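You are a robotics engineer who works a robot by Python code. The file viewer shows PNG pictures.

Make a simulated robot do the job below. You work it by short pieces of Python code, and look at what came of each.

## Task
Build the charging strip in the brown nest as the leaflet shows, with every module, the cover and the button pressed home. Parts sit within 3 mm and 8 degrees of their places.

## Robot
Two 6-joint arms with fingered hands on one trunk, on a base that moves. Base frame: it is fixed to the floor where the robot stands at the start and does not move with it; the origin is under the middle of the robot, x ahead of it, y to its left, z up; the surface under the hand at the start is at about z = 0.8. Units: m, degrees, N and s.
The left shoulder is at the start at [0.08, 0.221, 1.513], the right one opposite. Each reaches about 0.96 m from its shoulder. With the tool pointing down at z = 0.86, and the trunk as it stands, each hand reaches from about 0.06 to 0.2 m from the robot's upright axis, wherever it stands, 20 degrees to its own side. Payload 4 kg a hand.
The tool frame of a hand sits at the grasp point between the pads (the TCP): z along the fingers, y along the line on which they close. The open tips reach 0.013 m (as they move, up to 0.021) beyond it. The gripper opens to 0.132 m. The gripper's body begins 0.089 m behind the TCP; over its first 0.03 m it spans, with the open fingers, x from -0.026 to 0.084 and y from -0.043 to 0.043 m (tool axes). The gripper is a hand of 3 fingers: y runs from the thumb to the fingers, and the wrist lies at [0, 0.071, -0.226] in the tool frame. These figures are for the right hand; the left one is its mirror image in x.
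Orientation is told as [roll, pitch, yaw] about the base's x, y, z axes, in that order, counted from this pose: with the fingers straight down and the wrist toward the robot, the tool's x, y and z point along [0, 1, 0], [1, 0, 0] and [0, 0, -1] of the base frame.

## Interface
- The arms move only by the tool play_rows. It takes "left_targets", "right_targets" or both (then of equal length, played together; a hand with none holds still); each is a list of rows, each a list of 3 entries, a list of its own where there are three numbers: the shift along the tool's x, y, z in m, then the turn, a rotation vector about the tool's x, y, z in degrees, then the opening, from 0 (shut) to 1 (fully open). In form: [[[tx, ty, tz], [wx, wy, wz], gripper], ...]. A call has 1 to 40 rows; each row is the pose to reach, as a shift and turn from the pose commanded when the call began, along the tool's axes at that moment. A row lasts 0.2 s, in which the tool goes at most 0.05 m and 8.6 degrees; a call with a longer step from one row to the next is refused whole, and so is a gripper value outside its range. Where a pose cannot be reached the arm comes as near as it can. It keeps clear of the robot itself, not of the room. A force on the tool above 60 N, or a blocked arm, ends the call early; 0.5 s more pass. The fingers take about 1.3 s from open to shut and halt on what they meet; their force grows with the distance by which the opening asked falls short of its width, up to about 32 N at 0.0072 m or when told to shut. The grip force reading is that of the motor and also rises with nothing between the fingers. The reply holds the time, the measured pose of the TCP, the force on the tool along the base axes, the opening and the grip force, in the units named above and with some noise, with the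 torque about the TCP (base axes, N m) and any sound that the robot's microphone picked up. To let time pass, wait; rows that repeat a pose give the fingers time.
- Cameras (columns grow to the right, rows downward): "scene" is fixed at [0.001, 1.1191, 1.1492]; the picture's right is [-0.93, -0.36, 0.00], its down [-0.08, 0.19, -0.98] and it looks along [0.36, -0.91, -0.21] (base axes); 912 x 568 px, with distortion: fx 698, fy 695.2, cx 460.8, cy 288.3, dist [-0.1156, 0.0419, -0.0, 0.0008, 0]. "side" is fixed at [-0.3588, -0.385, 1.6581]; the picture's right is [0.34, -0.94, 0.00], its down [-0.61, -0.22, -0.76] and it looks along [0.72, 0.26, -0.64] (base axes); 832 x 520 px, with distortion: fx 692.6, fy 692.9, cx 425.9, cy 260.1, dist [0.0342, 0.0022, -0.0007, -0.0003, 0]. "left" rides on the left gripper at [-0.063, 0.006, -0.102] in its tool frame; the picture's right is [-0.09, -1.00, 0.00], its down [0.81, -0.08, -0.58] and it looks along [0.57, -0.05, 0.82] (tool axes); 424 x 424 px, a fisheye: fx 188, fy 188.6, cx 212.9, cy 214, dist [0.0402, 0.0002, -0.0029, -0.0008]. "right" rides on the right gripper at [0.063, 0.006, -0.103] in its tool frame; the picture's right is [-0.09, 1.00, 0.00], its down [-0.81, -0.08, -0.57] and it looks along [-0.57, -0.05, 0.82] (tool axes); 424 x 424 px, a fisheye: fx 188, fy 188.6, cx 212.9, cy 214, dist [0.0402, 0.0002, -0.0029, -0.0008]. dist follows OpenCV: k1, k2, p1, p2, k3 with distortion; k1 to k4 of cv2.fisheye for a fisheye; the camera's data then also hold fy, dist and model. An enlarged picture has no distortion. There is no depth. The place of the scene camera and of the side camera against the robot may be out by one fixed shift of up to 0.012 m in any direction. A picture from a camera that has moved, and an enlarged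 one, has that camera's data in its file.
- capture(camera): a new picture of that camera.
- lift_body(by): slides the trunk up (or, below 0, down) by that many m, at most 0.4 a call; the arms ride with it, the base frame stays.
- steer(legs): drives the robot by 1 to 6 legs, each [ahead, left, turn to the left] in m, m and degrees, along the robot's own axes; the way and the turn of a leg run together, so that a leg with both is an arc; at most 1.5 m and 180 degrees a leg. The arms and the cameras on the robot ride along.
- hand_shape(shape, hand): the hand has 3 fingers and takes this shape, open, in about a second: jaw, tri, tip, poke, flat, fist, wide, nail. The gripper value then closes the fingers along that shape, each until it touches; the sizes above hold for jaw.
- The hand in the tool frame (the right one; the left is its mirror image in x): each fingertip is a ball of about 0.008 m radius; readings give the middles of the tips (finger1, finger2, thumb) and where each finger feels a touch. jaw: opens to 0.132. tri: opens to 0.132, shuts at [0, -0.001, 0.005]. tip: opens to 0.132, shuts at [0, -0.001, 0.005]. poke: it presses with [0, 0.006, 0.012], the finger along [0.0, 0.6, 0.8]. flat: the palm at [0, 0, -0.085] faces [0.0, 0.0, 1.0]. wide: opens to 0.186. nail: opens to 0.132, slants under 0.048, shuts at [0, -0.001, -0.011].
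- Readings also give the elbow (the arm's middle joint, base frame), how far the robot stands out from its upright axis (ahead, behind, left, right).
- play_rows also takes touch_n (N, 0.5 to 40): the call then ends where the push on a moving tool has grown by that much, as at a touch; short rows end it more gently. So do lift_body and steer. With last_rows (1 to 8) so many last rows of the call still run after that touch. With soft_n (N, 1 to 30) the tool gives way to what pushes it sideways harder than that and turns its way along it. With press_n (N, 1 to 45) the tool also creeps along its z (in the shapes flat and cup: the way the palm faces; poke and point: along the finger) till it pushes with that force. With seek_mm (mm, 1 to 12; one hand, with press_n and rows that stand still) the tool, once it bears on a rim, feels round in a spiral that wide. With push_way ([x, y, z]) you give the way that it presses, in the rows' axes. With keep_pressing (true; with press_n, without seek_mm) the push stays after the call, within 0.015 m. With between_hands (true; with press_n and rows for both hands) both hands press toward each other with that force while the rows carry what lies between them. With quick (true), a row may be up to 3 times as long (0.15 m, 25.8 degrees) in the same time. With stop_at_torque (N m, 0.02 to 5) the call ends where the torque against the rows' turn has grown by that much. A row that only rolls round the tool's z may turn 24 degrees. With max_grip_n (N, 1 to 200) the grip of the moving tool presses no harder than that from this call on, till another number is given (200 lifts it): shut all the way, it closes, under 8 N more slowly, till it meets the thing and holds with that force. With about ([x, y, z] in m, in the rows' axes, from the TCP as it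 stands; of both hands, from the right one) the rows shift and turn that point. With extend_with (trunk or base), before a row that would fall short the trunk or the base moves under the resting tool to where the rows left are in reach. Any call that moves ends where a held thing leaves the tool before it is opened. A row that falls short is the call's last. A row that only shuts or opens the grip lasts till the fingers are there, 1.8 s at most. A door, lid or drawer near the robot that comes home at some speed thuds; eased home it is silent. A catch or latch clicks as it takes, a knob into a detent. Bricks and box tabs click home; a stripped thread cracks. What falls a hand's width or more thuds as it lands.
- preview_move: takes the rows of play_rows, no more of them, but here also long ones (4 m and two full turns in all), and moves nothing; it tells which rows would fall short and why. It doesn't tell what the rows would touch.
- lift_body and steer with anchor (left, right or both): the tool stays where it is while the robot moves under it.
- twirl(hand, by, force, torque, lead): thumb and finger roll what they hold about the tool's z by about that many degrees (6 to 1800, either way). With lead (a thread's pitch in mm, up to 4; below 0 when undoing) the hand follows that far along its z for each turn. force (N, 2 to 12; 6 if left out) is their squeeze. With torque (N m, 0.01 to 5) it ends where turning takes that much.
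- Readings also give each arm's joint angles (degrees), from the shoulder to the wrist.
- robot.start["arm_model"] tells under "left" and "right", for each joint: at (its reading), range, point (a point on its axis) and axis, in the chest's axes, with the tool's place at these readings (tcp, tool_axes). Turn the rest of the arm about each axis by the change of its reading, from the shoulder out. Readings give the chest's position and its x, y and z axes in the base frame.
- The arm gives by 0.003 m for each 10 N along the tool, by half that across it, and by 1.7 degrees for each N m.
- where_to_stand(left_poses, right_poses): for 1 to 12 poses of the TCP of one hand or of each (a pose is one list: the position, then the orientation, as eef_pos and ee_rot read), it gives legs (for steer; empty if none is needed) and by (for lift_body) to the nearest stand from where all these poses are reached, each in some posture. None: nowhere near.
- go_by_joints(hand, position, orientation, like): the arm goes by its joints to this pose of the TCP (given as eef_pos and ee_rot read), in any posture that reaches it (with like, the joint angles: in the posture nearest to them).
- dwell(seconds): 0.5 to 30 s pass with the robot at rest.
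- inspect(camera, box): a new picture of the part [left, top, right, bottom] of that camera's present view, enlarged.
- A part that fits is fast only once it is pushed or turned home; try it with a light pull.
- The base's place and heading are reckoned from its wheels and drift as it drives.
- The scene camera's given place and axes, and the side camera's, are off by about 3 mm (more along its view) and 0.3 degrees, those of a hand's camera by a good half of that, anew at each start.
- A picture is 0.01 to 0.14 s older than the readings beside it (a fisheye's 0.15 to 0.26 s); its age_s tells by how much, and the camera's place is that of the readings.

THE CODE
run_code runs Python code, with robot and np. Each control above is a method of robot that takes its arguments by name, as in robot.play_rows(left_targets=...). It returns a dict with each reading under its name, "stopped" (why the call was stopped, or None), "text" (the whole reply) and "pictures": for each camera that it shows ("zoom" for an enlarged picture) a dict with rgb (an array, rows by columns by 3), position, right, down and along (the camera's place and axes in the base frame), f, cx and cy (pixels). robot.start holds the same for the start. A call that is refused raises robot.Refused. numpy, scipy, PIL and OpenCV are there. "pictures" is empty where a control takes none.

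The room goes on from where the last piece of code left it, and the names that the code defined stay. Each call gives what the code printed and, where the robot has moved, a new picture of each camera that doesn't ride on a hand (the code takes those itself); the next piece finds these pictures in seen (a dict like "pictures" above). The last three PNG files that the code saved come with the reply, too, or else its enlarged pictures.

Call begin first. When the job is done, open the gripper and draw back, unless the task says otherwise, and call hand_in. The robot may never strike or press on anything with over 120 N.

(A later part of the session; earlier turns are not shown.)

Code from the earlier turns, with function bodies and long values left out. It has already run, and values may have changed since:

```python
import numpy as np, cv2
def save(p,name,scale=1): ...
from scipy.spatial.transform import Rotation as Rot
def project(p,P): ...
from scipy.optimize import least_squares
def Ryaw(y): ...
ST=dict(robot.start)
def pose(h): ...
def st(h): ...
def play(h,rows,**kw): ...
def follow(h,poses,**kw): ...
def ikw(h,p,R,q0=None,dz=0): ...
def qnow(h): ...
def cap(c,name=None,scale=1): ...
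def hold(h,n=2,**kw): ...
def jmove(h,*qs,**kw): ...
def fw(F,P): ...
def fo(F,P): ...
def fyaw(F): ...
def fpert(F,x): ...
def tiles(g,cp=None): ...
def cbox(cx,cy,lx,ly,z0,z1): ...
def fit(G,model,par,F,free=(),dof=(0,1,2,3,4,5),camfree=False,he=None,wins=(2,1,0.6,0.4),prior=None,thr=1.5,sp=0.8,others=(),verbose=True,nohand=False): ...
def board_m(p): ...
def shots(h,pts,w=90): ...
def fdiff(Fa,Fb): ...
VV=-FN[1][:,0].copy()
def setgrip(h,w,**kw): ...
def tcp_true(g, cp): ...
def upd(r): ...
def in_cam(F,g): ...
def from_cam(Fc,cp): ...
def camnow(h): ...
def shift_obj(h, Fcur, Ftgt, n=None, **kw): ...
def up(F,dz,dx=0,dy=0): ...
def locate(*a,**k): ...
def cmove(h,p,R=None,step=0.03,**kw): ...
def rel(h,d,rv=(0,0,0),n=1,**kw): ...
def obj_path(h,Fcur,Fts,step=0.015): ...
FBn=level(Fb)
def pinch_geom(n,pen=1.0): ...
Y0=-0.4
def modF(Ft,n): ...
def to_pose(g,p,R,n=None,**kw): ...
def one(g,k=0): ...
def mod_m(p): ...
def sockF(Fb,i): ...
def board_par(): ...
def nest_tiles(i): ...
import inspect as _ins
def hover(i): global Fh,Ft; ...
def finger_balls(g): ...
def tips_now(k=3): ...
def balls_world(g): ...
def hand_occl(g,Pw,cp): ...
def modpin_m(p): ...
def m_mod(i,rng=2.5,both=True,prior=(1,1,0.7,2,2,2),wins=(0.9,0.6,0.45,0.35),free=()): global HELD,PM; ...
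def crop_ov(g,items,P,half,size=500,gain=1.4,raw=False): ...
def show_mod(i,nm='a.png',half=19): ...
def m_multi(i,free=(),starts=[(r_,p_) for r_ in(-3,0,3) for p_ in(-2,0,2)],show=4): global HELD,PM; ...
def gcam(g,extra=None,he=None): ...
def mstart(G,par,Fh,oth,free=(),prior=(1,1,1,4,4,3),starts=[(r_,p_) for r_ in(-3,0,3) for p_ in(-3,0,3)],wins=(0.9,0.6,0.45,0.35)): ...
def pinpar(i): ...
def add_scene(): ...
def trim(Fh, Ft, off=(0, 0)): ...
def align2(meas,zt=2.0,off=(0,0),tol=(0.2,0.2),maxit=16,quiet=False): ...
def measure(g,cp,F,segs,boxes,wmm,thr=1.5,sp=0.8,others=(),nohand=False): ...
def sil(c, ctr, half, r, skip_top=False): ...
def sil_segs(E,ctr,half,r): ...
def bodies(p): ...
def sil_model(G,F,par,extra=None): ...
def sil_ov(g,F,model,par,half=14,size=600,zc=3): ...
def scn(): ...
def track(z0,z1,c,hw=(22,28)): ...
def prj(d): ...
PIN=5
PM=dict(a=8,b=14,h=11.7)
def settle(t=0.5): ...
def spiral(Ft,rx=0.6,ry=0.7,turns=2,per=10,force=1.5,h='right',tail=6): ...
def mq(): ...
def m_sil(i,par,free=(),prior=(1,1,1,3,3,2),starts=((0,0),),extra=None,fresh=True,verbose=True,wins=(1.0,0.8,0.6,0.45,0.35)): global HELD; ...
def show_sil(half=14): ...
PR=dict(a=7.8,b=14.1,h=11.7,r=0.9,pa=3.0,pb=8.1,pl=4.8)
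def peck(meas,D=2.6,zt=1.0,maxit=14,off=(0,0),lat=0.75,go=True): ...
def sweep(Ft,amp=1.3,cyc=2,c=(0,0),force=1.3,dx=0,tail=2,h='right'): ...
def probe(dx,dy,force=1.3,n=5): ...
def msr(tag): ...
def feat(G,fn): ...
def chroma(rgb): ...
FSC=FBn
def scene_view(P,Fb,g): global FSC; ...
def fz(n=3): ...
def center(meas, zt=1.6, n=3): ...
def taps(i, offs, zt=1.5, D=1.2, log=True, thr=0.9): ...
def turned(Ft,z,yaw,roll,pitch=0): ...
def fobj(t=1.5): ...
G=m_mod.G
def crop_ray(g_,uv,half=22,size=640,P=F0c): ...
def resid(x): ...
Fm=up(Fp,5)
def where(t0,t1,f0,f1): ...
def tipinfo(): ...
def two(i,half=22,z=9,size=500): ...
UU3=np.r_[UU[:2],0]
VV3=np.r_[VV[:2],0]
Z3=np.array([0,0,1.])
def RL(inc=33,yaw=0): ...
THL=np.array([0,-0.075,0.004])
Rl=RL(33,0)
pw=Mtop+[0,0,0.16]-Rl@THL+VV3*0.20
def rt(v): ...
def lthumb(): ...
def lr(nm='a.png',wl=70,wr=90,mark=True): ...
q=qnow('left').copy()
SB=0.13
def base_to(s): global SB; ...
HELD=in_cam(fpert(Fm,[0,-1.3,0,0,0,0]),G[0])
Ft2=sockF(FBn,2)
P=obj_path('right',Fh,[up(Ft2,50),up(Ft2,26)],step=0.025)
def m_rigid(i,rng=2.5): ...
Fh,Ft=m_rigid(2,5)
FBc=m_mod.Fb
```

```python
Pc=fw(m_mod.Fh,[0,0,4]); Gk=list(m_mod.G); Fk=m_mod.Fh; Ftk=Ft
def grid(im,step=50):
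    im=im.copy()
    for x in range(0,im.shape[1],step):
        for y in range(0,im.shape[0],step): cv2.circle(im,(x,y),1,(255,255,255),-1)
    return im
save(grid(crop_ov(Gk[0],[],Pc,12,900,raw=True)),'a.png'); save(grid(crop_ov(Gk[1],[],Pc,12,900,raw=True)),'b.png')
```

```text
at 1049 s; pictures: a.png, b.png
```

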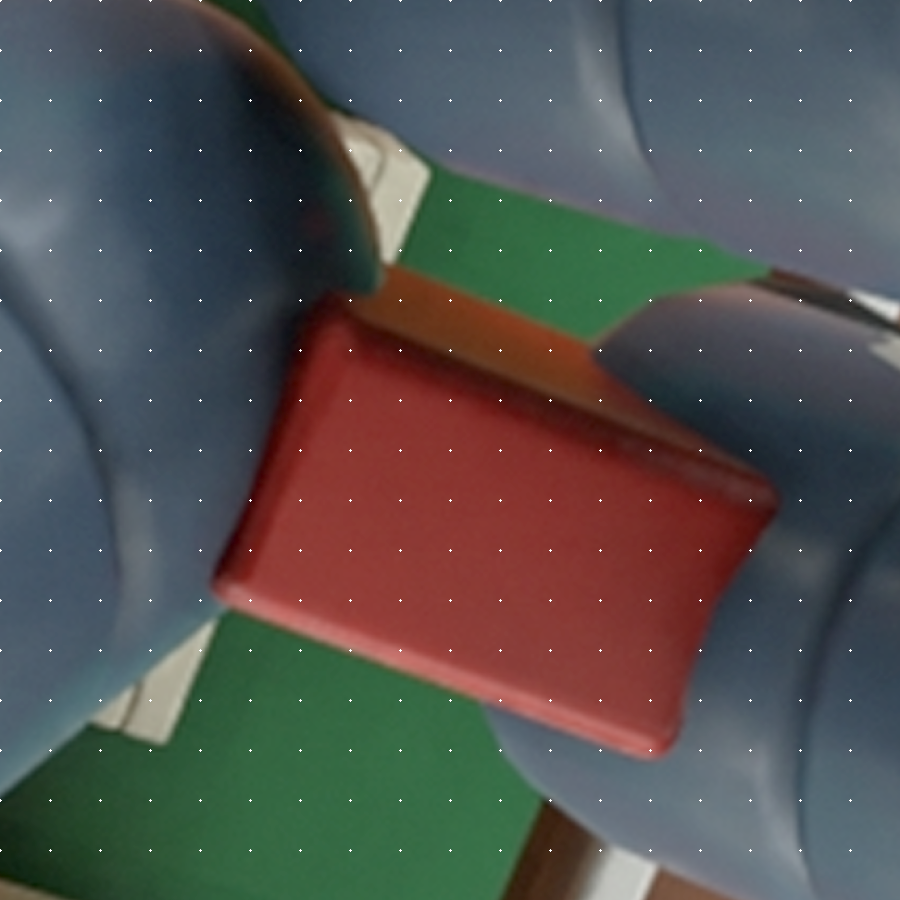

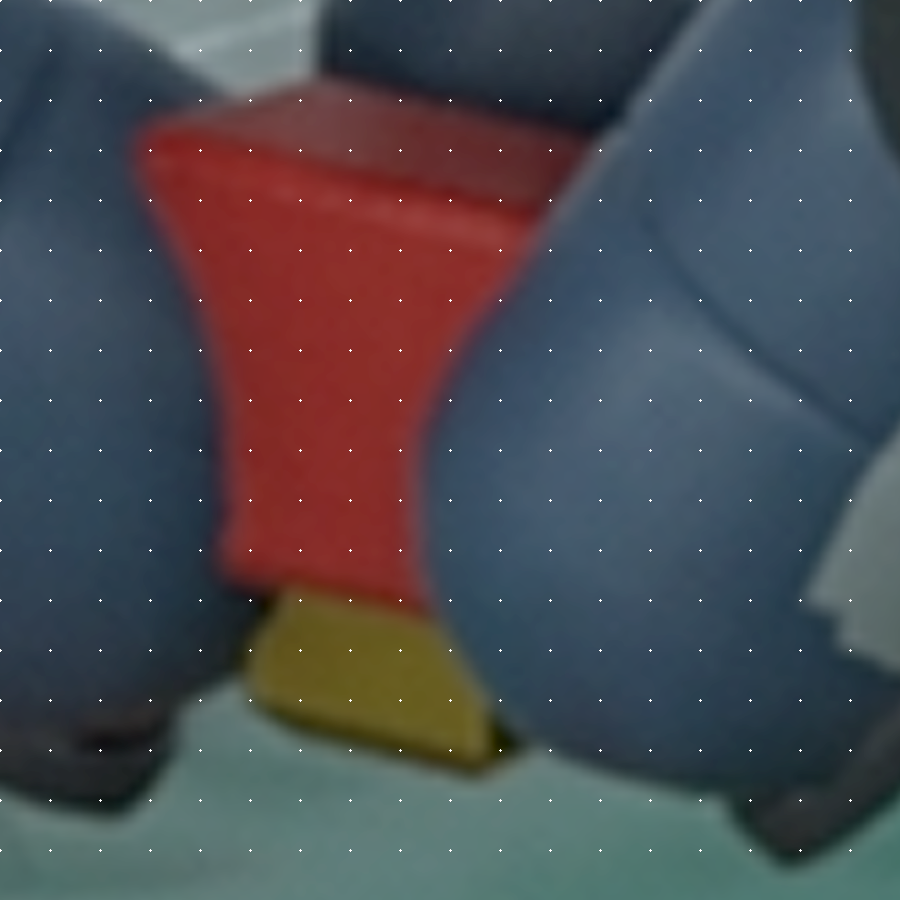

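```python
def line_fit(G,Pc,half,size,F0,obs,prior=(2,2,2,5,5,5)):
    T=[tiles(g_)[0] for g_ in G]
    def res(x):
        F=fpert(F0,x); r=[]
        for k,A,B,rad,pts in obs:
            t=T[k]; a,b=project(t,fw(F,[A,B])); n=np.array([-(b-a)[1],(b-a)[0]]); n/=np.linalg.norm(n)
            c=project(t,fw(F,[[0,0,5]]))[0]; n*=np.sign((a-c)@n); ppm=t['f']/np.linalg.norm(fw(F,A)-t['position'])/1e3
            for uv in pts: r.append(((crop_ray(G[k],uv,half,size,Pc)-a)@n/ppm-rad)/0.08)
        return np.r_[r,x/np.array(prior)]
    s=least_squares(res,np.zeros(6),loss='soft_l1'); print('res mm',(s.fun[:-6]*0.08).round(2),'sd',np.sqrt(np.diag(np.linalg.inv(s.jac.T@s.jac))).round(2)); return fpert(F0,s.x)
ia,ib,zt_,zb_=3.05,6.1,10.75,0.9
obs=[(0,(-ia,-ib,zt_),(-ia,ib,zt_),0.9,[(232,610),(440,683),(640,755)]),(0,(ia,-ib,zb_),(ia,ib,zb_),0.9,[(390,265),(590,344)]),
 (1,(ia,-ib,zt_),(ia,ib,zt_),0.9,[(330,78),(585,135)]),(1,(-ia,ib,zt_),(ia,ib,zt_),0.9,[(165,122),(305,82)]),(1,(-ia,-ib,zb_),(-ia,ib,zb_),0.9,[(235,582),(420,618)]),
 (1,(-1.5,4,-4),(-1.5,4,0),0,[(245,680)]),(1,(-1.5,-4,-4),(-1.5,-4,0),0,[(487,730)]),(1,(-1.5,-4,-4.05),(-1.5,4,-4.05),0,[(262,700),(478,757)]),(1,(-0.65,-3,-5.05),(-0.65,3,-5.05),0,[(300,735),(470,776)]),
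 (1,(-ia,ib,0),(-ia,ib,10),0.9,[(135,150)])]
F1=line_fit(Gk,Pc,12,900,Fk,obs); print(fdiff(Ftk,up(F1,-PIN)).round(2),fdiff(Fk,F1).round(2))
ims=[]
for g_ in Gk:
    g2=dict(g_); g2['balls']=np.array([[0,0,0,0.001]]); ims.append(crop_ov(g2,[(F1,modpin_m,dict(a=7.5,b=13.5,h=11.45,pa=3,pb=8,pl=4.05))],Pc,12,600))
save(np.hstack(ims),'a.png')
```

```text
res mm [ 0.02 -0.01  0.01  0.03 -0.    0.17  0.33  0.08 -0.1   0.33  0.03  0.02  0.01  0.01  0.04  0.03 -0.05 -0.01] sd [0.06 0.07 0.04 0.44 0.43 0.45]
[ 1.    2.67 26.18  3.02 -1.36 -2.09] [-0.21  1.29  0.59  3.22 -1.28 -2.13]
at 1049 s; pictures: a.png
```

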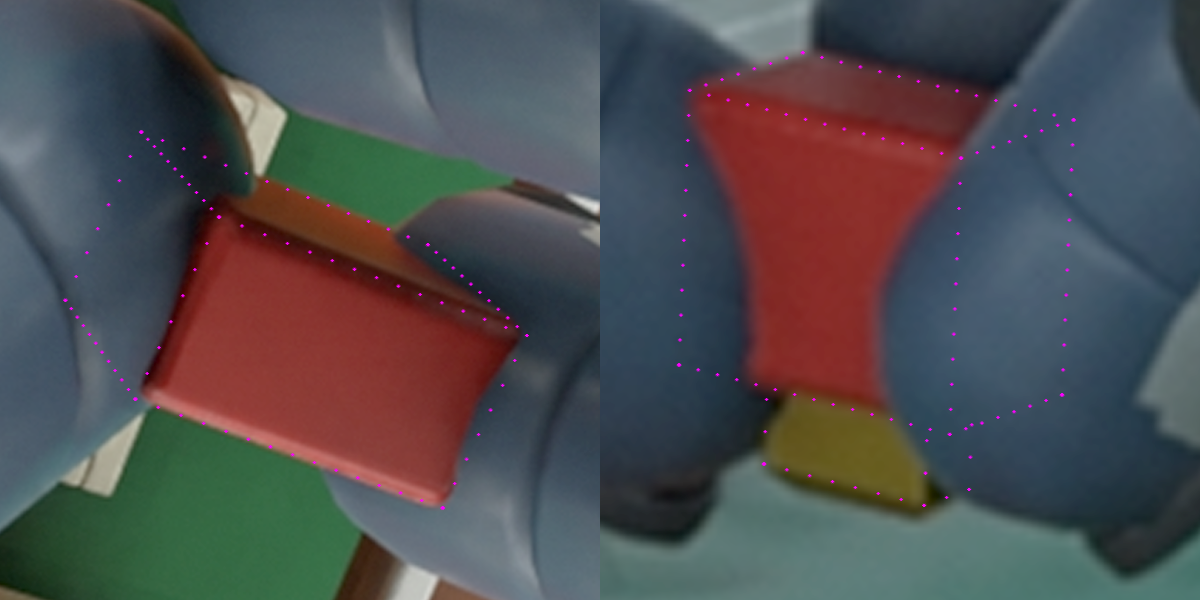

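```python
HELD=in_cam(F1,Gk[0])
shift_obj('right',up(F1,-PIN),up(Ftk,8))
Fh,Ft=m_rigid(2); print(fdiff(Ft,Fh).round(2)); shift_obj('right',Fh,up(Ft,2.5))
Fh,Ft=m_rigid(2); print(fdiff(Ft,Fh).round(2)); st('right')
def sc(i,half=11,z=3,size=500): add_scene(); return crop_ov(m_mod.G[1],[],fw(sockF(m_mod.Fb,i),[0,0,z]),half,size,raw=True)
ims=[sc(2)]
d=fdiff(Ft,Fh); f0=fobj(0.8)
rel('right',Ft[1]@np.array([-d[0],-d[1],-d[2]+0.7])*1e-3)
for k in range(3):
    Fh,Ft=m_rigid(2); f=Ft[1].T@np.array(ST['right_mean force'])-f0; print(fdiff(Ft,Fh)[:3].round(2),f.round(1),ST.get('right_touch')); ims.append(sc(2))
    if f[2]>1.0 or k==2: break
    rel('right',[0,0,-0.0012])
save(np.hstack(ims),'a.png')
```

```text
[-0.33 -0.42  7.9   0.28  0.14  0.04]
[-0.15  1.    2.66 -0.18 -0.23  0.05]
right [0.3739 0.0046 0.8417] [12.2, -17.8, -165.0] F [0.3, 0.0, -1.1] M [0.0, 0.0, 0.0] op 0.0024 gf 3.5 q [-39.8, -4.0, 0.0, 113.3, -17.9, -91.9, -164.8] ch [0.0148, 0.0518, 1.3729]
[ 0.14 -0.52  0.82] [0.1 2.6 0.9] [None, [-0.0097, 0.0074, 0.0046], [-0.0043, -0.0073, 0.0108]]
[ 0.1  -0.45  0.7 ] [0.1 3.3 1.1] [None, [-0.0103, 0.0061, 0.0055], [-0.004, -0.008, 0.0108]]
at 1057 s; pictures: scene, side, a.png
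```

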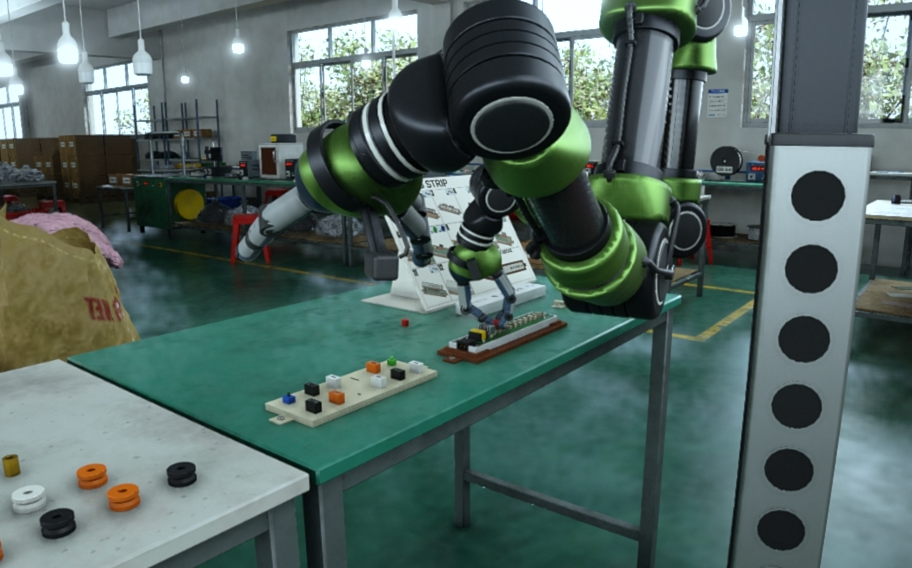

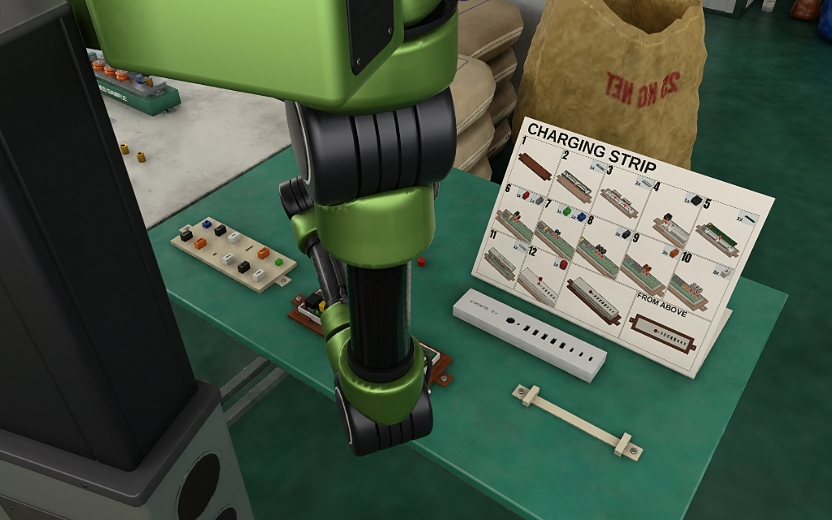

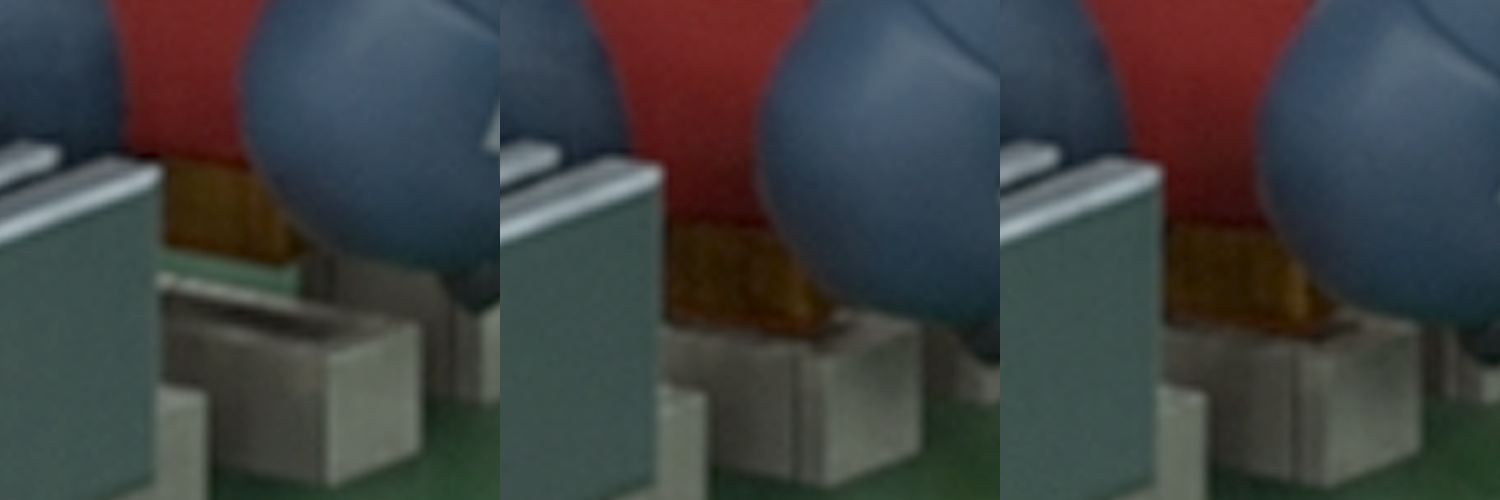

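```python
rel('right',[0,0,0.004],n=2); rel('right',[0,0,0.018],n=3); Fh,Ft=m_rigid(2); add_scene(); tipinfo(); print(fdiff(Ft,Fh).round(2))
g=m_mod.g; p,R=tcp_true(g,gcam(g)); Fmod=m_mod.Fh
TinM=(fo(Fmod,p),Fmod[1].T@R); print('tcp in module',TinM[0].round(1)); print(TinM[1].round(2))
tp=tips_now(); dirs=np.array([[0,0.66,-0.75],[0,0.66,-0.75],[0,-0.57,-0.82]])
def boxd(P,lo,hi): return np.linalg.norm(np.maximum(np.maximum(np.array(lo)-P,P-np.array(hi)),0),axis=-1)
for pit in(0,6,10,14,17):
    Rm=Rot.from_euler('y',pit,degrees=True).as_matrix(); out=[]
    for t,d in zip(tp,dirs):
        P=np.array([t+d*s for s in np.linspace(0,16,9)]); Q=((TinM[0]+P@TinM[1].T)+[0,0,5])@Rm.T
        out.append((Q[0].round(1).tolist(),round(boxd(Q,(-24,-13,0),(-9.9,13,14.4)).min(),1),round(boxd(Q,(-3.7,-6.2,-5),(3.7,6.2,0.3)).min(),1)))
    print(pit,out)
def RL2(inc=33,yaw=0):
    z=-VV3*np.cos(np.radians(inc))-Z3*np.sin(np.radians(inc)); y=UU3; return Rot.from_euler('z',yaw,degrees=True).as_matrix()@np.c_[np.cross(y,z),y,z]
for inc in(33,40):
    R=RL2(inc); pl=fw(sockF(FBc,1),[5,0,25])-R@THL; print(inc,ikw('left',pl,R,np.array([0,10,0,100,70,-80,0.])))
Gk=list(m_mod.G); ims=[]
for g_ in Gk:
    g2=dict(g_); g2['balls']=np.array([[0,0,0,0.001]]); ims.append(crop_ov(g2,[(Fmod,modpin_m,dict(a=7.5,b=13.5,h=11.45,pa=3,pb=8,pl=4.05))],fw(Fmod,[0,0,4]),12,500))
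save(np.hstack(ims),'a.png')
```

```text
op 0.0006 gf 4.1 [[13.2, 5.7, 3.8], [-11.9, 10.6, 5.3], [0.2, -6.5, 3.8]] [None, [-0.0098, 0.0081, 0.0051], [-0.0023, -0.0043, 0.0038]] [0.21, -0.03, 0.1]
[ 0.29 -1.17 21.52 -0.2  -0.19  0.01]
tcp in module [1.8 5.  6.7]
[[ 0.8   0.49  0.33]
 [ 0.56 -0.82 -0.14]
 [ 0.2   0.3  -0.93]]
0 [([16.5, 7.2, 12.5], np.float64(26.4), np.float64(17.7)), ([-0.8, -11.1, 7.5], np.float64(9.1), np.float64(8.7)), ([-0.5, 10.4, 5.6], np.float64(5.1), np.float64(6.8))]
6 [([17.7, 7.2, 10.7], np.float64(27.6), np.float64(17.4)), ([0.0, -11.1, 7.6], np.float64(9.9), np.float64(8.8)), ([0.1, 10.4, 5.7], np.float64(6.1), np.float64(6.8))]
10 [([18.4, 7.2, 9.4], np.float64(28.3), np.float64(17.3)), ([0.5, -11.1, 7.6], np.float64(10.4), np.float64(8.7)), ([0.5, 10.4, 5.6], np.float64(6.8), np.float64(6.8))]
14 [([19.0, 7.2, 8.1], np.float64(28.9), np.float64(17.2)), ([1.1, -11.1, 7.5], np.float64(11.0), np.float64(8.7)), ([0.9, 10.4, 5.6], np.float64(7.5), np.float64(6.8))]
17 [([19.4, 7.2, 7.1], np.float64(29.3), np.float64(17.1)), ([1.5, -11.1, 7.4], np.float64(11.4), np.float64(8.6)), ([1.2, 10.4, 5.5], np.float64(8.2), np.float64(6.7))]
33 (array([ -16.1193,   11.8461,    0.    ,   71.978 ,   55.0791, -115.    ,   -5.9401]), np.float64(0.08381784820671864))
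40 (array([ -17.973 ,   10.7904,    0.    ,   76.6387,   51.2054, -115.    ,   -0.3692]), np.float64(0.08612262146519824))
at 1059 s; pictures: scene, side, a.png
```

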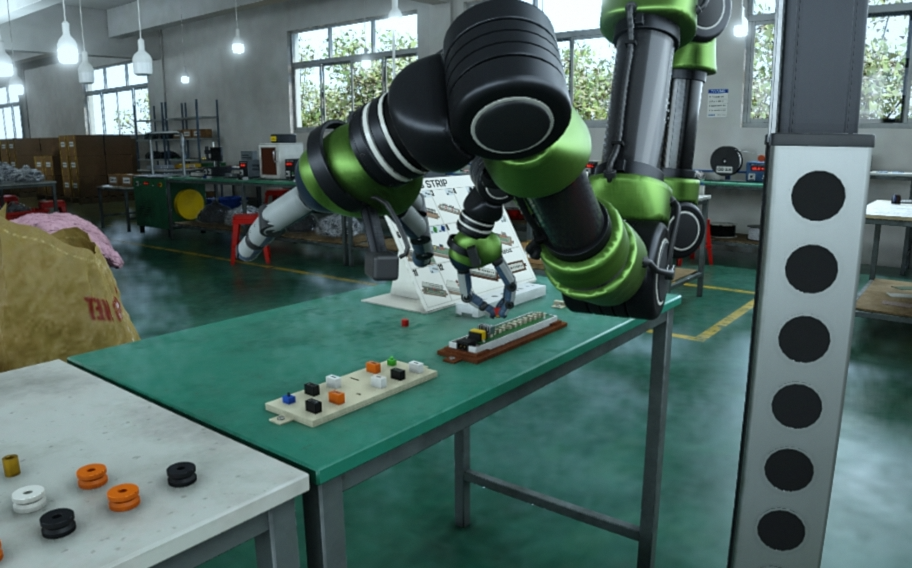

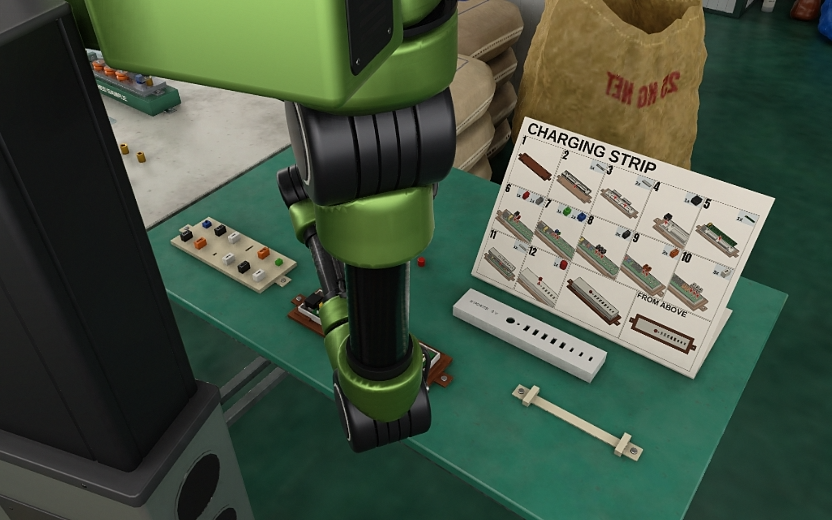

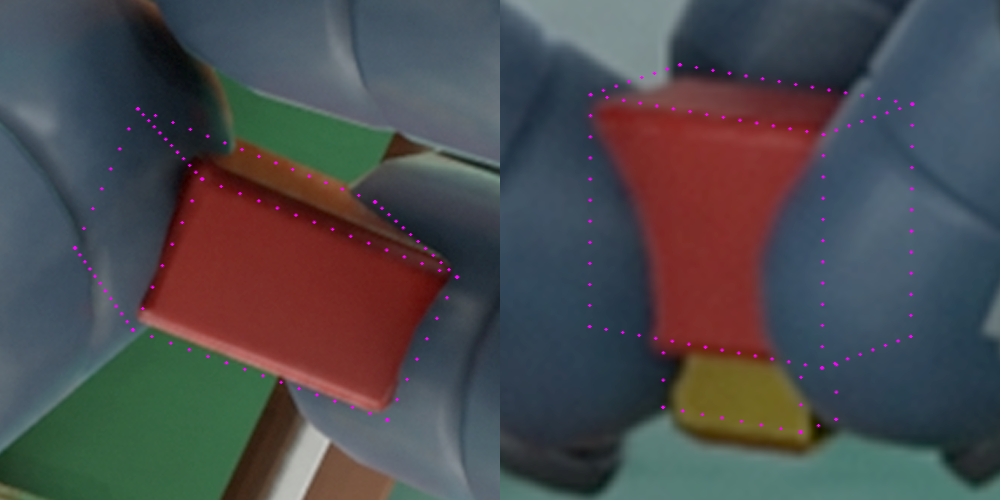

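```python
HELD=in_cam(fpert(m_mod.Fh,[0.35,-0.25,-0.45,-1.5,0,0]),m_mod.g)
def m_gap():
    Fh,Ft=m_rigid(2); return Fh,up(Ft,0,7.5)
Fh,Ft=m_gap(); shift_obj('right',Fh,up(Ft,4.5,0,0.4))
Fh,Ft=m_gap(); print(fdiff(Ft,Fh).round(2)); d=fdiff(Ft,Fh); f0=Ft[1].T@np.array(ST['right_mean force'])
rel('right',Ft[1]@np.array([-d[0],0.4-d[1],1.2-d[2]])*1e-3,n=2)
Fh,Ft=m_gap(); print(fdiff(Ft,Fh).round(2),(Ft[1].T@np.array(ST['right_mean force'])-f0).round(1)); tipinfo(); add_scene()
ims=[]
for g_ in m_mod.G:
    g2=dict(g_); g2['balls']=np.array([[0,0,0,0.001]]); ims.append(crop_ov(g2,[(m_mod.Fh,modpin_m,dict(a=7.5,b=13.5,h=11.45,pa=3,pb=8,pl=4.05))],fw(Ft,[0,0,6]),17,600))
save(np.hstack(ims),'a.png')
```

```text
[-0.18  0.7   5.09 -0.16  0.04  0.  ]
[ 0.18  0.13  1.18 -0.16  0.03 -0.  ] [ 0.1 -0.3  0.1]
   op 0.0006 gf 4.0 [[13.2, 5.7, 3.8], [-11.9, 10.6, 5.3], [0.4, -7.8, 4.3]] [None, [-0.0091, 0.0076, 0.0048], [-0.0023, -0.0047, 0.0037]] [-0.27, 0.0, -0.05]
at 1064 s; pictures: scene, side, a.png
```

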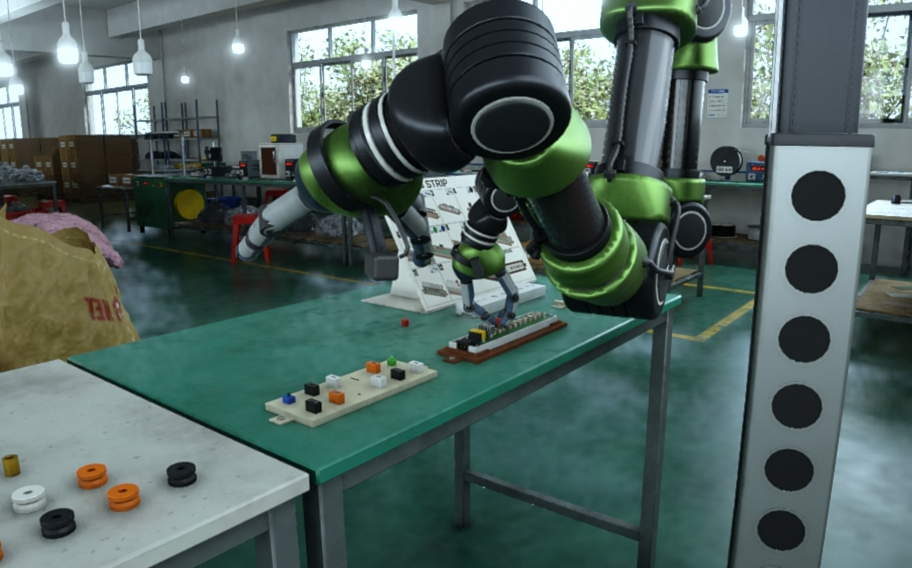

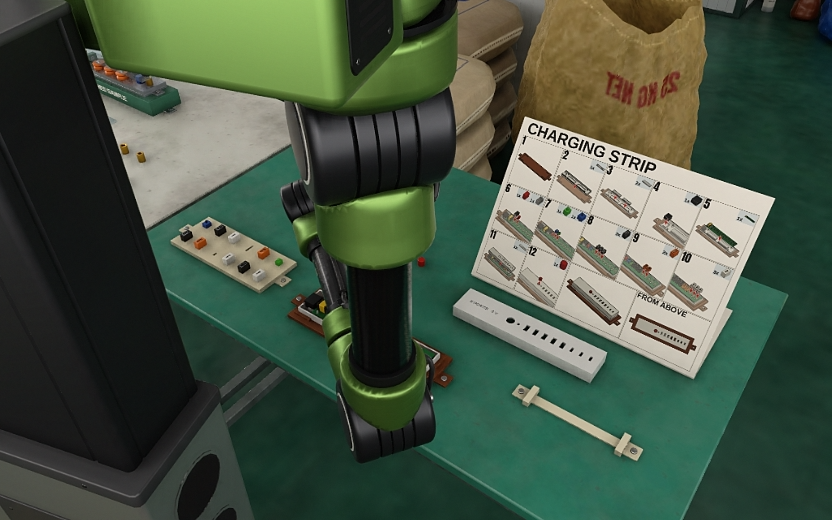

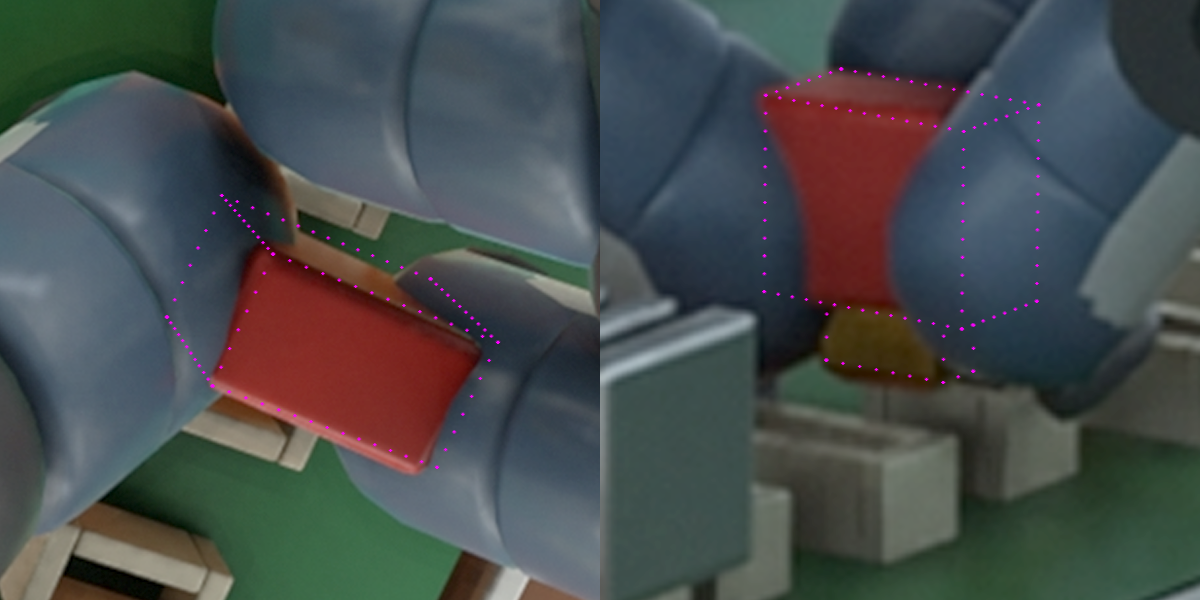

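```python
rel('right',Ft[1]@np.array([0.35,0,-1.3])*1e-3,n=2); hold('right',3); tipinfo()
p,R=pose('right'); upv=R.T@np.array([0,0,0.0012])
rows=[[[float(x) for x in upv*min(1,k/6)],[0,0,0],float(w/0.132)] for k,w in enumerate([0.004,0.006,0.008,0.010,0.012,0.014,0.016,0.016,0.016])]
play('right',rows); tipinfo()
Fh,Ft=m_gap(); add_scene(); save(np.hstack([crop_ov(g_,[],fw(Ft,[0,0,6]),20,600,raw=True) for g_ in m_mod.G]),'a.png')
```

```text
op 0.0006 gf 4.0 [[13.2, 5.7, 3.8], [-11.9, 10.6, 5.3], [0.4, -7.8, 4.3]] [None, [-0.0098, 0.0066, 0.0044], [-0.0018, -0.0047, 0.0044]] [0.04, 0.0, -0.07]
   op 0.0148 gf 0.0 [[11.3, 16.0, 4.8], [-12.0, 15.0, 6.9], [0.2, -16.6, 4.4]] None [-0.12, 0.06, 0.2]
at 1068 s; pictures: scene, side, a.png
```

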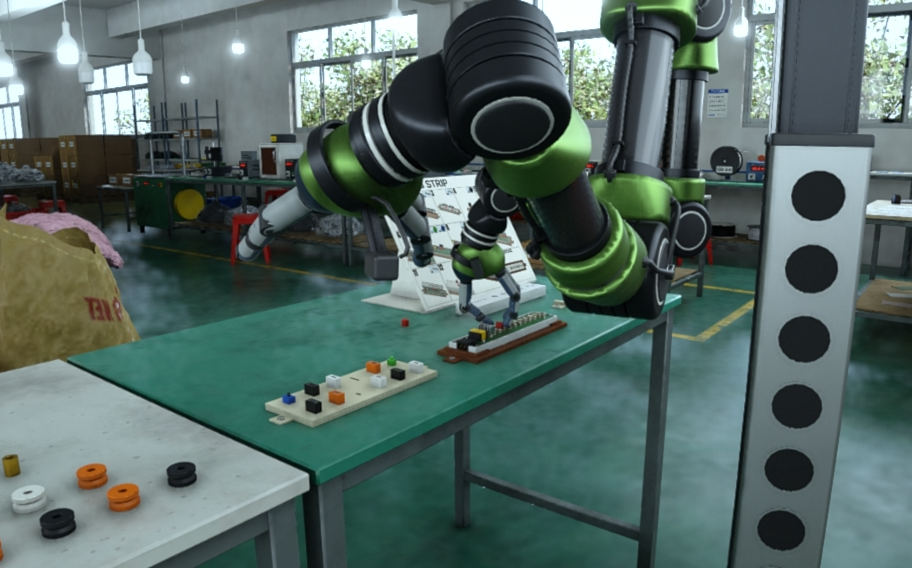

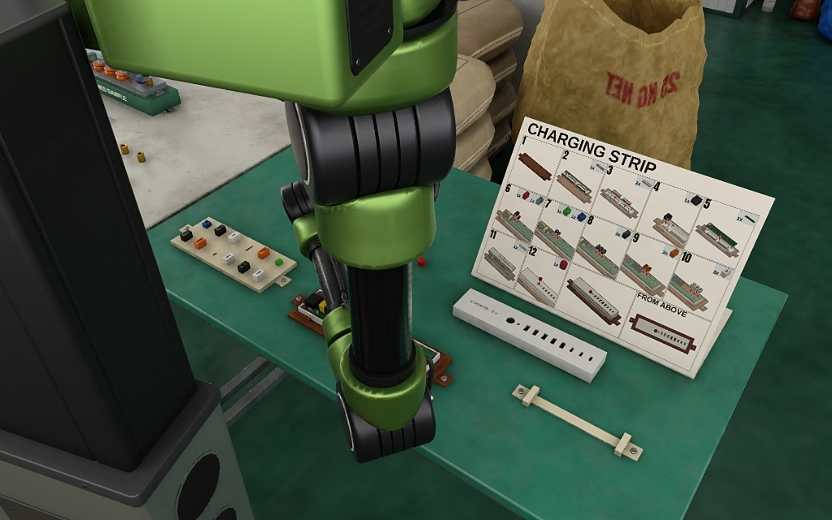

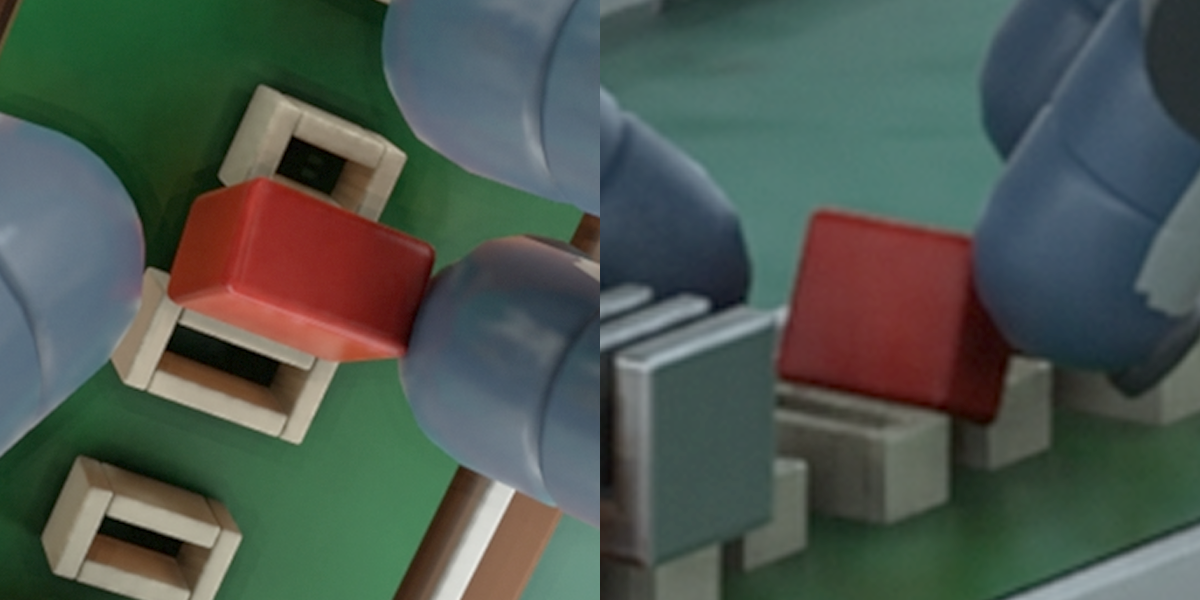

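```python
Gk=list(m_mod.G); Ftk=Ft; Pc=fw(Ft,[0,0,6])
setgrip('right',0.024,max_grip_n=200); rel('right',[0,0,0.02],n=3)
cmove('right',fw(Ftk,[4,0,34]),Ryaw(176)); setgrip('right',0.05); st('right')
HELD=in_cam(up(Ftk,0),shots('right',[Pc],71)); Fh,Ft=m_gap(); add_scene(); G=m_mod.G
for g_ in G: g_['balls']=np.array([[0,0,0,0.001]])
F0=fpert(Ft,[1.5,-2,0.5,0,20,0]); par=dict(PR,h=11.7,pb=8.0,pl=5); oth=[(m_mod.Fb,board_m(board_par())[1])]; out=[]
for dx in(-0.5,1,2.5):
  for dy in(-3,-1.5):
    for pit in(15,23):
        F0=fpert(Ft,[dx,dy,0.5,0,pit,0]); mdl=sil_model(G,F0,par)
        F1,_,inf=fit(G,mdl,par,F0,prior=(2,2,2,6,8,6),wins=(1.6,1.2,0.9,0.6,0.45,0.35),sp=0.4,others=oth,verbose=False); out.append((inf['n']*inf['inl']/(1+5*inf['med']),F1))
out.sort(key=lambda a:-a[0])
for sc_,F1 in out[:4]: print(round(sc_),fdiff(Ft,F1).round(2))
F1=out[0][1]; save(np.hstack([crop_ov(g_,[(F1,modpin_m,dict(a=7.5,b=13.5,h=11.45,pa=3,pb=8,pl=5))],fw(Ft,[0,0,5]),17,600) for g_ in G]),'a.png')
```

```text
right [ 0.3634 -0.0025  0.8611] [-0.1, 0.3, 176.0] F [0.2, -0.1, 0.0] M [-0.02, 0.0, 0.04] op 0.048 gf 0.1 q [-41.0, -16.4, 0.0, 127.0, -27.4, -80.7, -137.9] ch [0.0135, 0.0511, 1.374]
101 [-2.    0.18 -0.62  1.46 13.96 -0.08]
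85 [-1.58  0.51 -0.84  1.39 25.58 -0.28]
69 [ 1.3  -1.82 -0.92 -0.98 10.97  0.97]
63 [-0.03  0.52 -1.17  1.36 17.14 -0.24]
at 1075 s; pictures: scene, side, a.png
```

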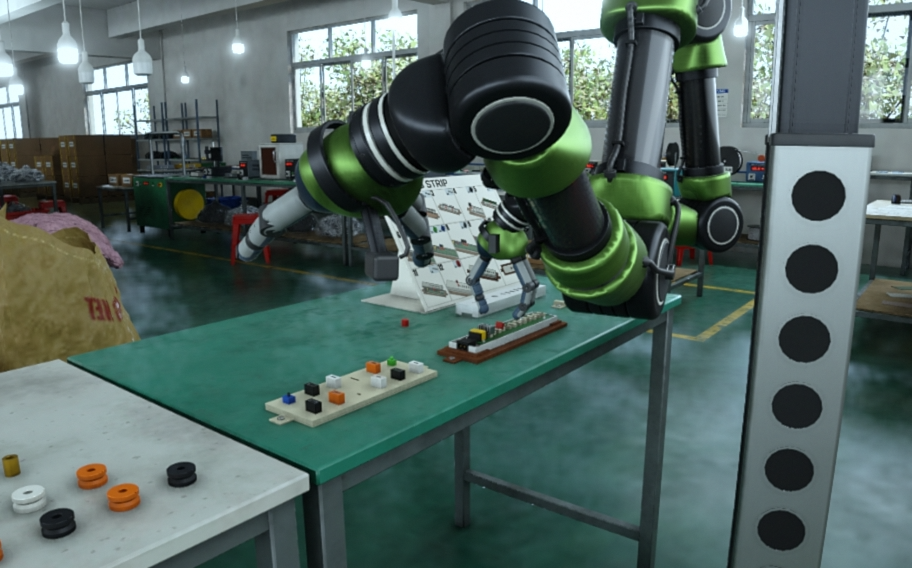

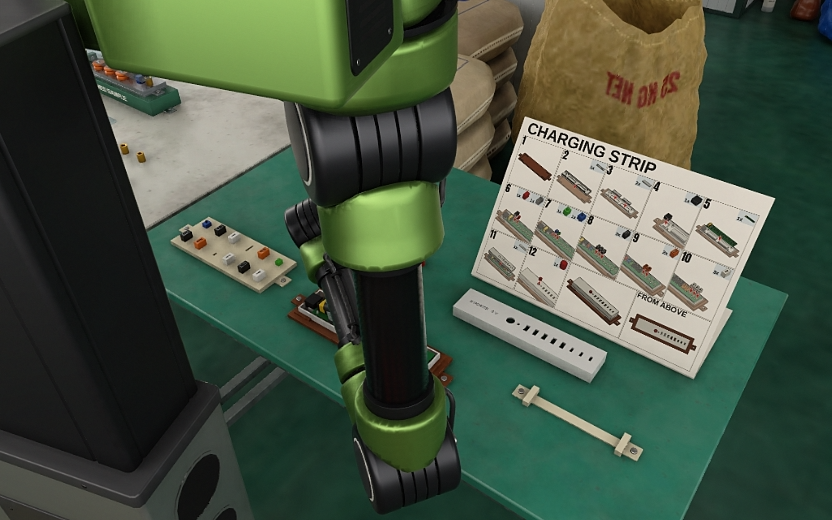

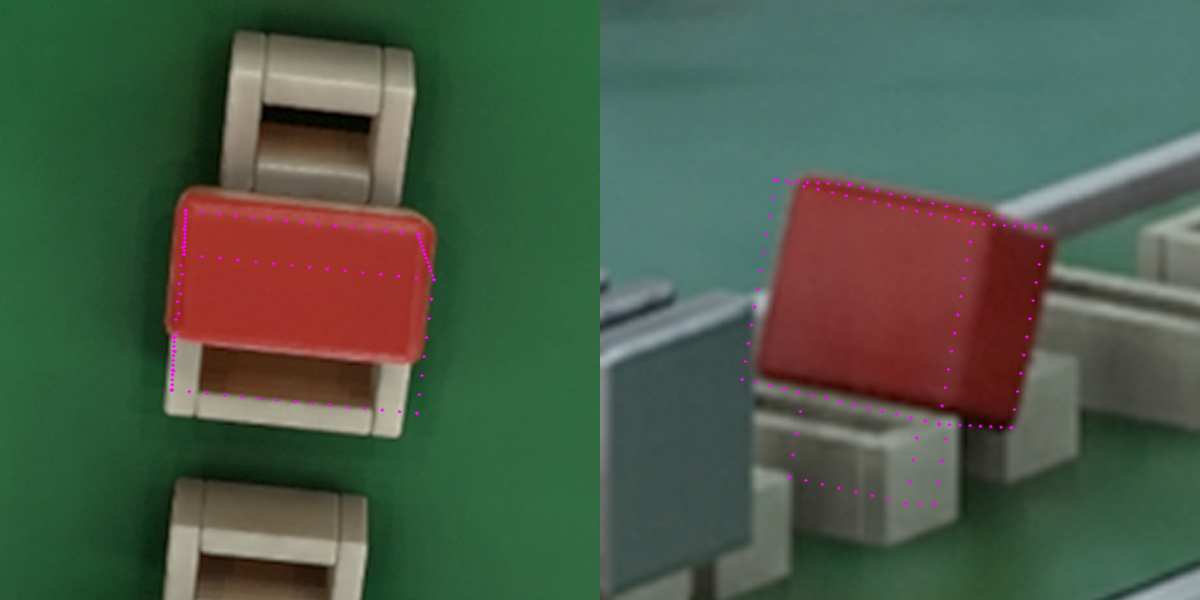

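```python
obs=[(0,(-ia,-ib,zt_),(-ia,ib,zt_),0.9,[(200,341),(400,361)]),(0,(ia,-ib,zb_),(ia,ib,zb_),0.9,[(200,189),(410,211)]),
 (0,(-ia,ib,zt_),(ia,ib,zt_),0.9,[(168,320),(178,215)]),(0,(-ia,-ib,zt_),(ia,-ib,zt_),0.9,[(423,345),(434,240)]),
 (1,(-ia,ib,0),(-ia,ib,10),0.9,[(158,365),(195,190)]),(1,(-ia,-ib,zt_),(-ia,ib,zt_),0.9,[(220,176),(385,209)]),(1,(ia,-ib,0),(ia,-ib,10),0.9,[(455,245),(418,415)]),(1,(-ia,-ib,zb_),(-ia,ib,zb_),0.9,[(175,382),(340,412)])]
F1=line_fit(G,fw(Ft,[0,0,5]),17,600,fpert(Ft,[-0.5,0,-0.5,0,24,0]),obs,prior=(3,3,3,8,8,8)); print(fdiff(Ft,F1).round(2))
for P in[(4,0,0),(-4,0,0),(0.65,0,-5),(-0.65,0,-5),(-1.5,0,-4),(1.5,0,-4),(4,0,11.7)]: print(P,fo(Ft,fw(F1,P)).round(2))
save(np.hstack([crop_ov(g_,[(F1,modpin_m,dict(a=7.5,b=13.5,h=11.45,pa=3,pb=8,pl=5))],fw(Ft,[0,0,5]),17,600) for g_ in G]),'a.png'); Fred=fdiff(Ft,F1)
```

```text
res mm [-0.05 -0.07 -0.   -0.01 -0.07 -0.1   0.02 -0.   -0.14  0.14  0.17  0.05 -0.49 -0.29  0.14  0.04] sd [0.06 0.16 0.09 0.83 0.55 0.4 ]
[-1.01  0.23 -1.   -0.09 23.43  0.27]
(4, 0, 0) [ 2.66  0.25 -2.59]
(-4, 0, 0) [-4.68  0.21  0.59]
(0.65, 0, -5) [-2.4   0.22 -5.84]
(-0.65, 0, -5) [-3.59  0.21 -5.33]
(-1.5, 0, -4) [-3.97  0.21 -4.07]
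(1.5, 0, -4) [-1.22  0.23 -5.26]
(4, 0, 11.7) [7.32 0.28 8.15]
at 1075 s; pictures: a.png
```

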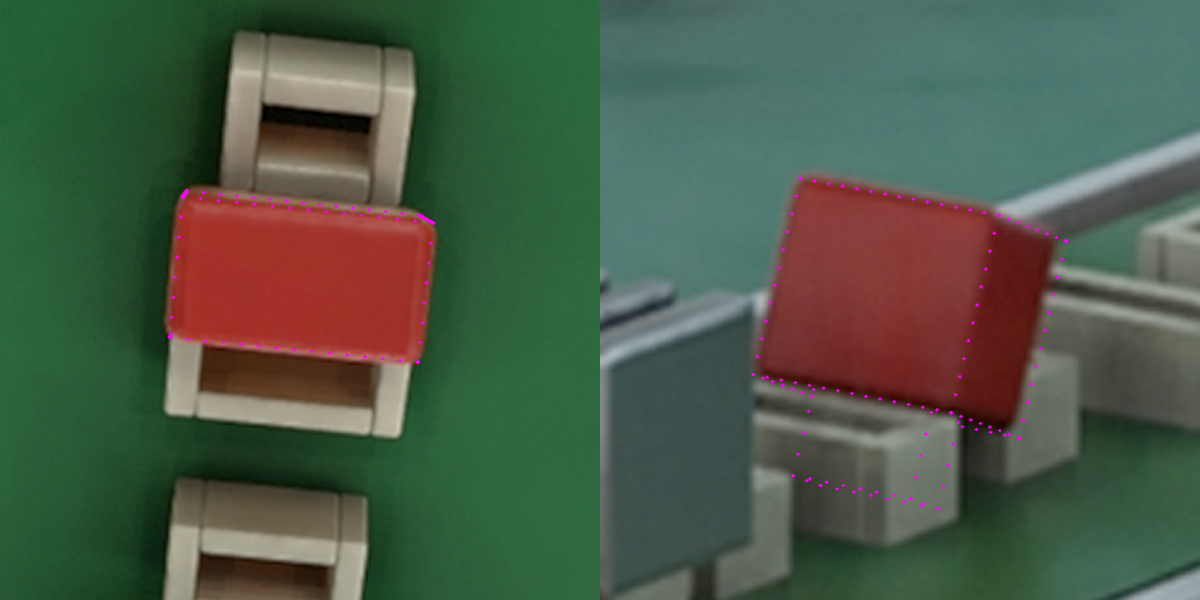

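```python
def pinch_pose(F,P,n,pitch=0,roll=-2.0):
    phi,_=pinch_geom(n); A=F[1]@Rot.from_euler('xy',[roll,pitch],degrees=True).as_matrix()@F[1].T; R=A@Ryaw(fyaw(F)+180+phi)
    return fw(F,P)-R@np.array([-6,Y0,4.4])*1e-3,R
name='red'; phi,w0=pinch_geom('red'); Pp=fo(Ft,fw(F1,[0,0,9.3])); print(Pp)
setgrip('right',w0+0.009)
p,R=pinch_pose(Ft,Pp,'red',-7); cmove('right',p+[0,0,0.012],R)
def m_free():
    global HELD
    HELD=in_cam(up(sockF(FBc,2),0,7.5),dict(h='right',f=cap('right'),tcp=pose('right'),z=[])); return m_gap()[1]
Ft=m_free(); p,R=pinch_pose(Ft,Pp,'red',-7); to_pose(m_mod.g,p,R,touch_n=2.5)
Ft=m_free(); p,R=pinch_pose(Ft,Pp,'red',-7); pt,Rt=tcp_true(m_mod.g,gcam(m_mod.g)); print('tcp err',(Ft[1].T@(pt-p)*1e3).round(2)); tipinfo(); add_scene()
gpre=m_mod.g; Fpre=fpert(Ft,Fred)
save(np.hstack([crop_ov(g_,[(Fpre,mod_m,dict(a=7.5,b=13.5,h=11.45))],fw(Ft,[0,0,5]),22,500) for g_ in m_mod.G]),'a.png')
```

```text
[2.6923 0.2527 7.5364]
tcp err [-0.02 -0.33 -0.39]
   op 0.0209 gf 0.0 [[12.2, 18.0, 5.1], [-11.5, 18.2, 5.8], [0.0, -18.6, 4.2]] None [-0.09, -0.12, 0.35]
at 1081 s; pictures: scene, side, a.png
```

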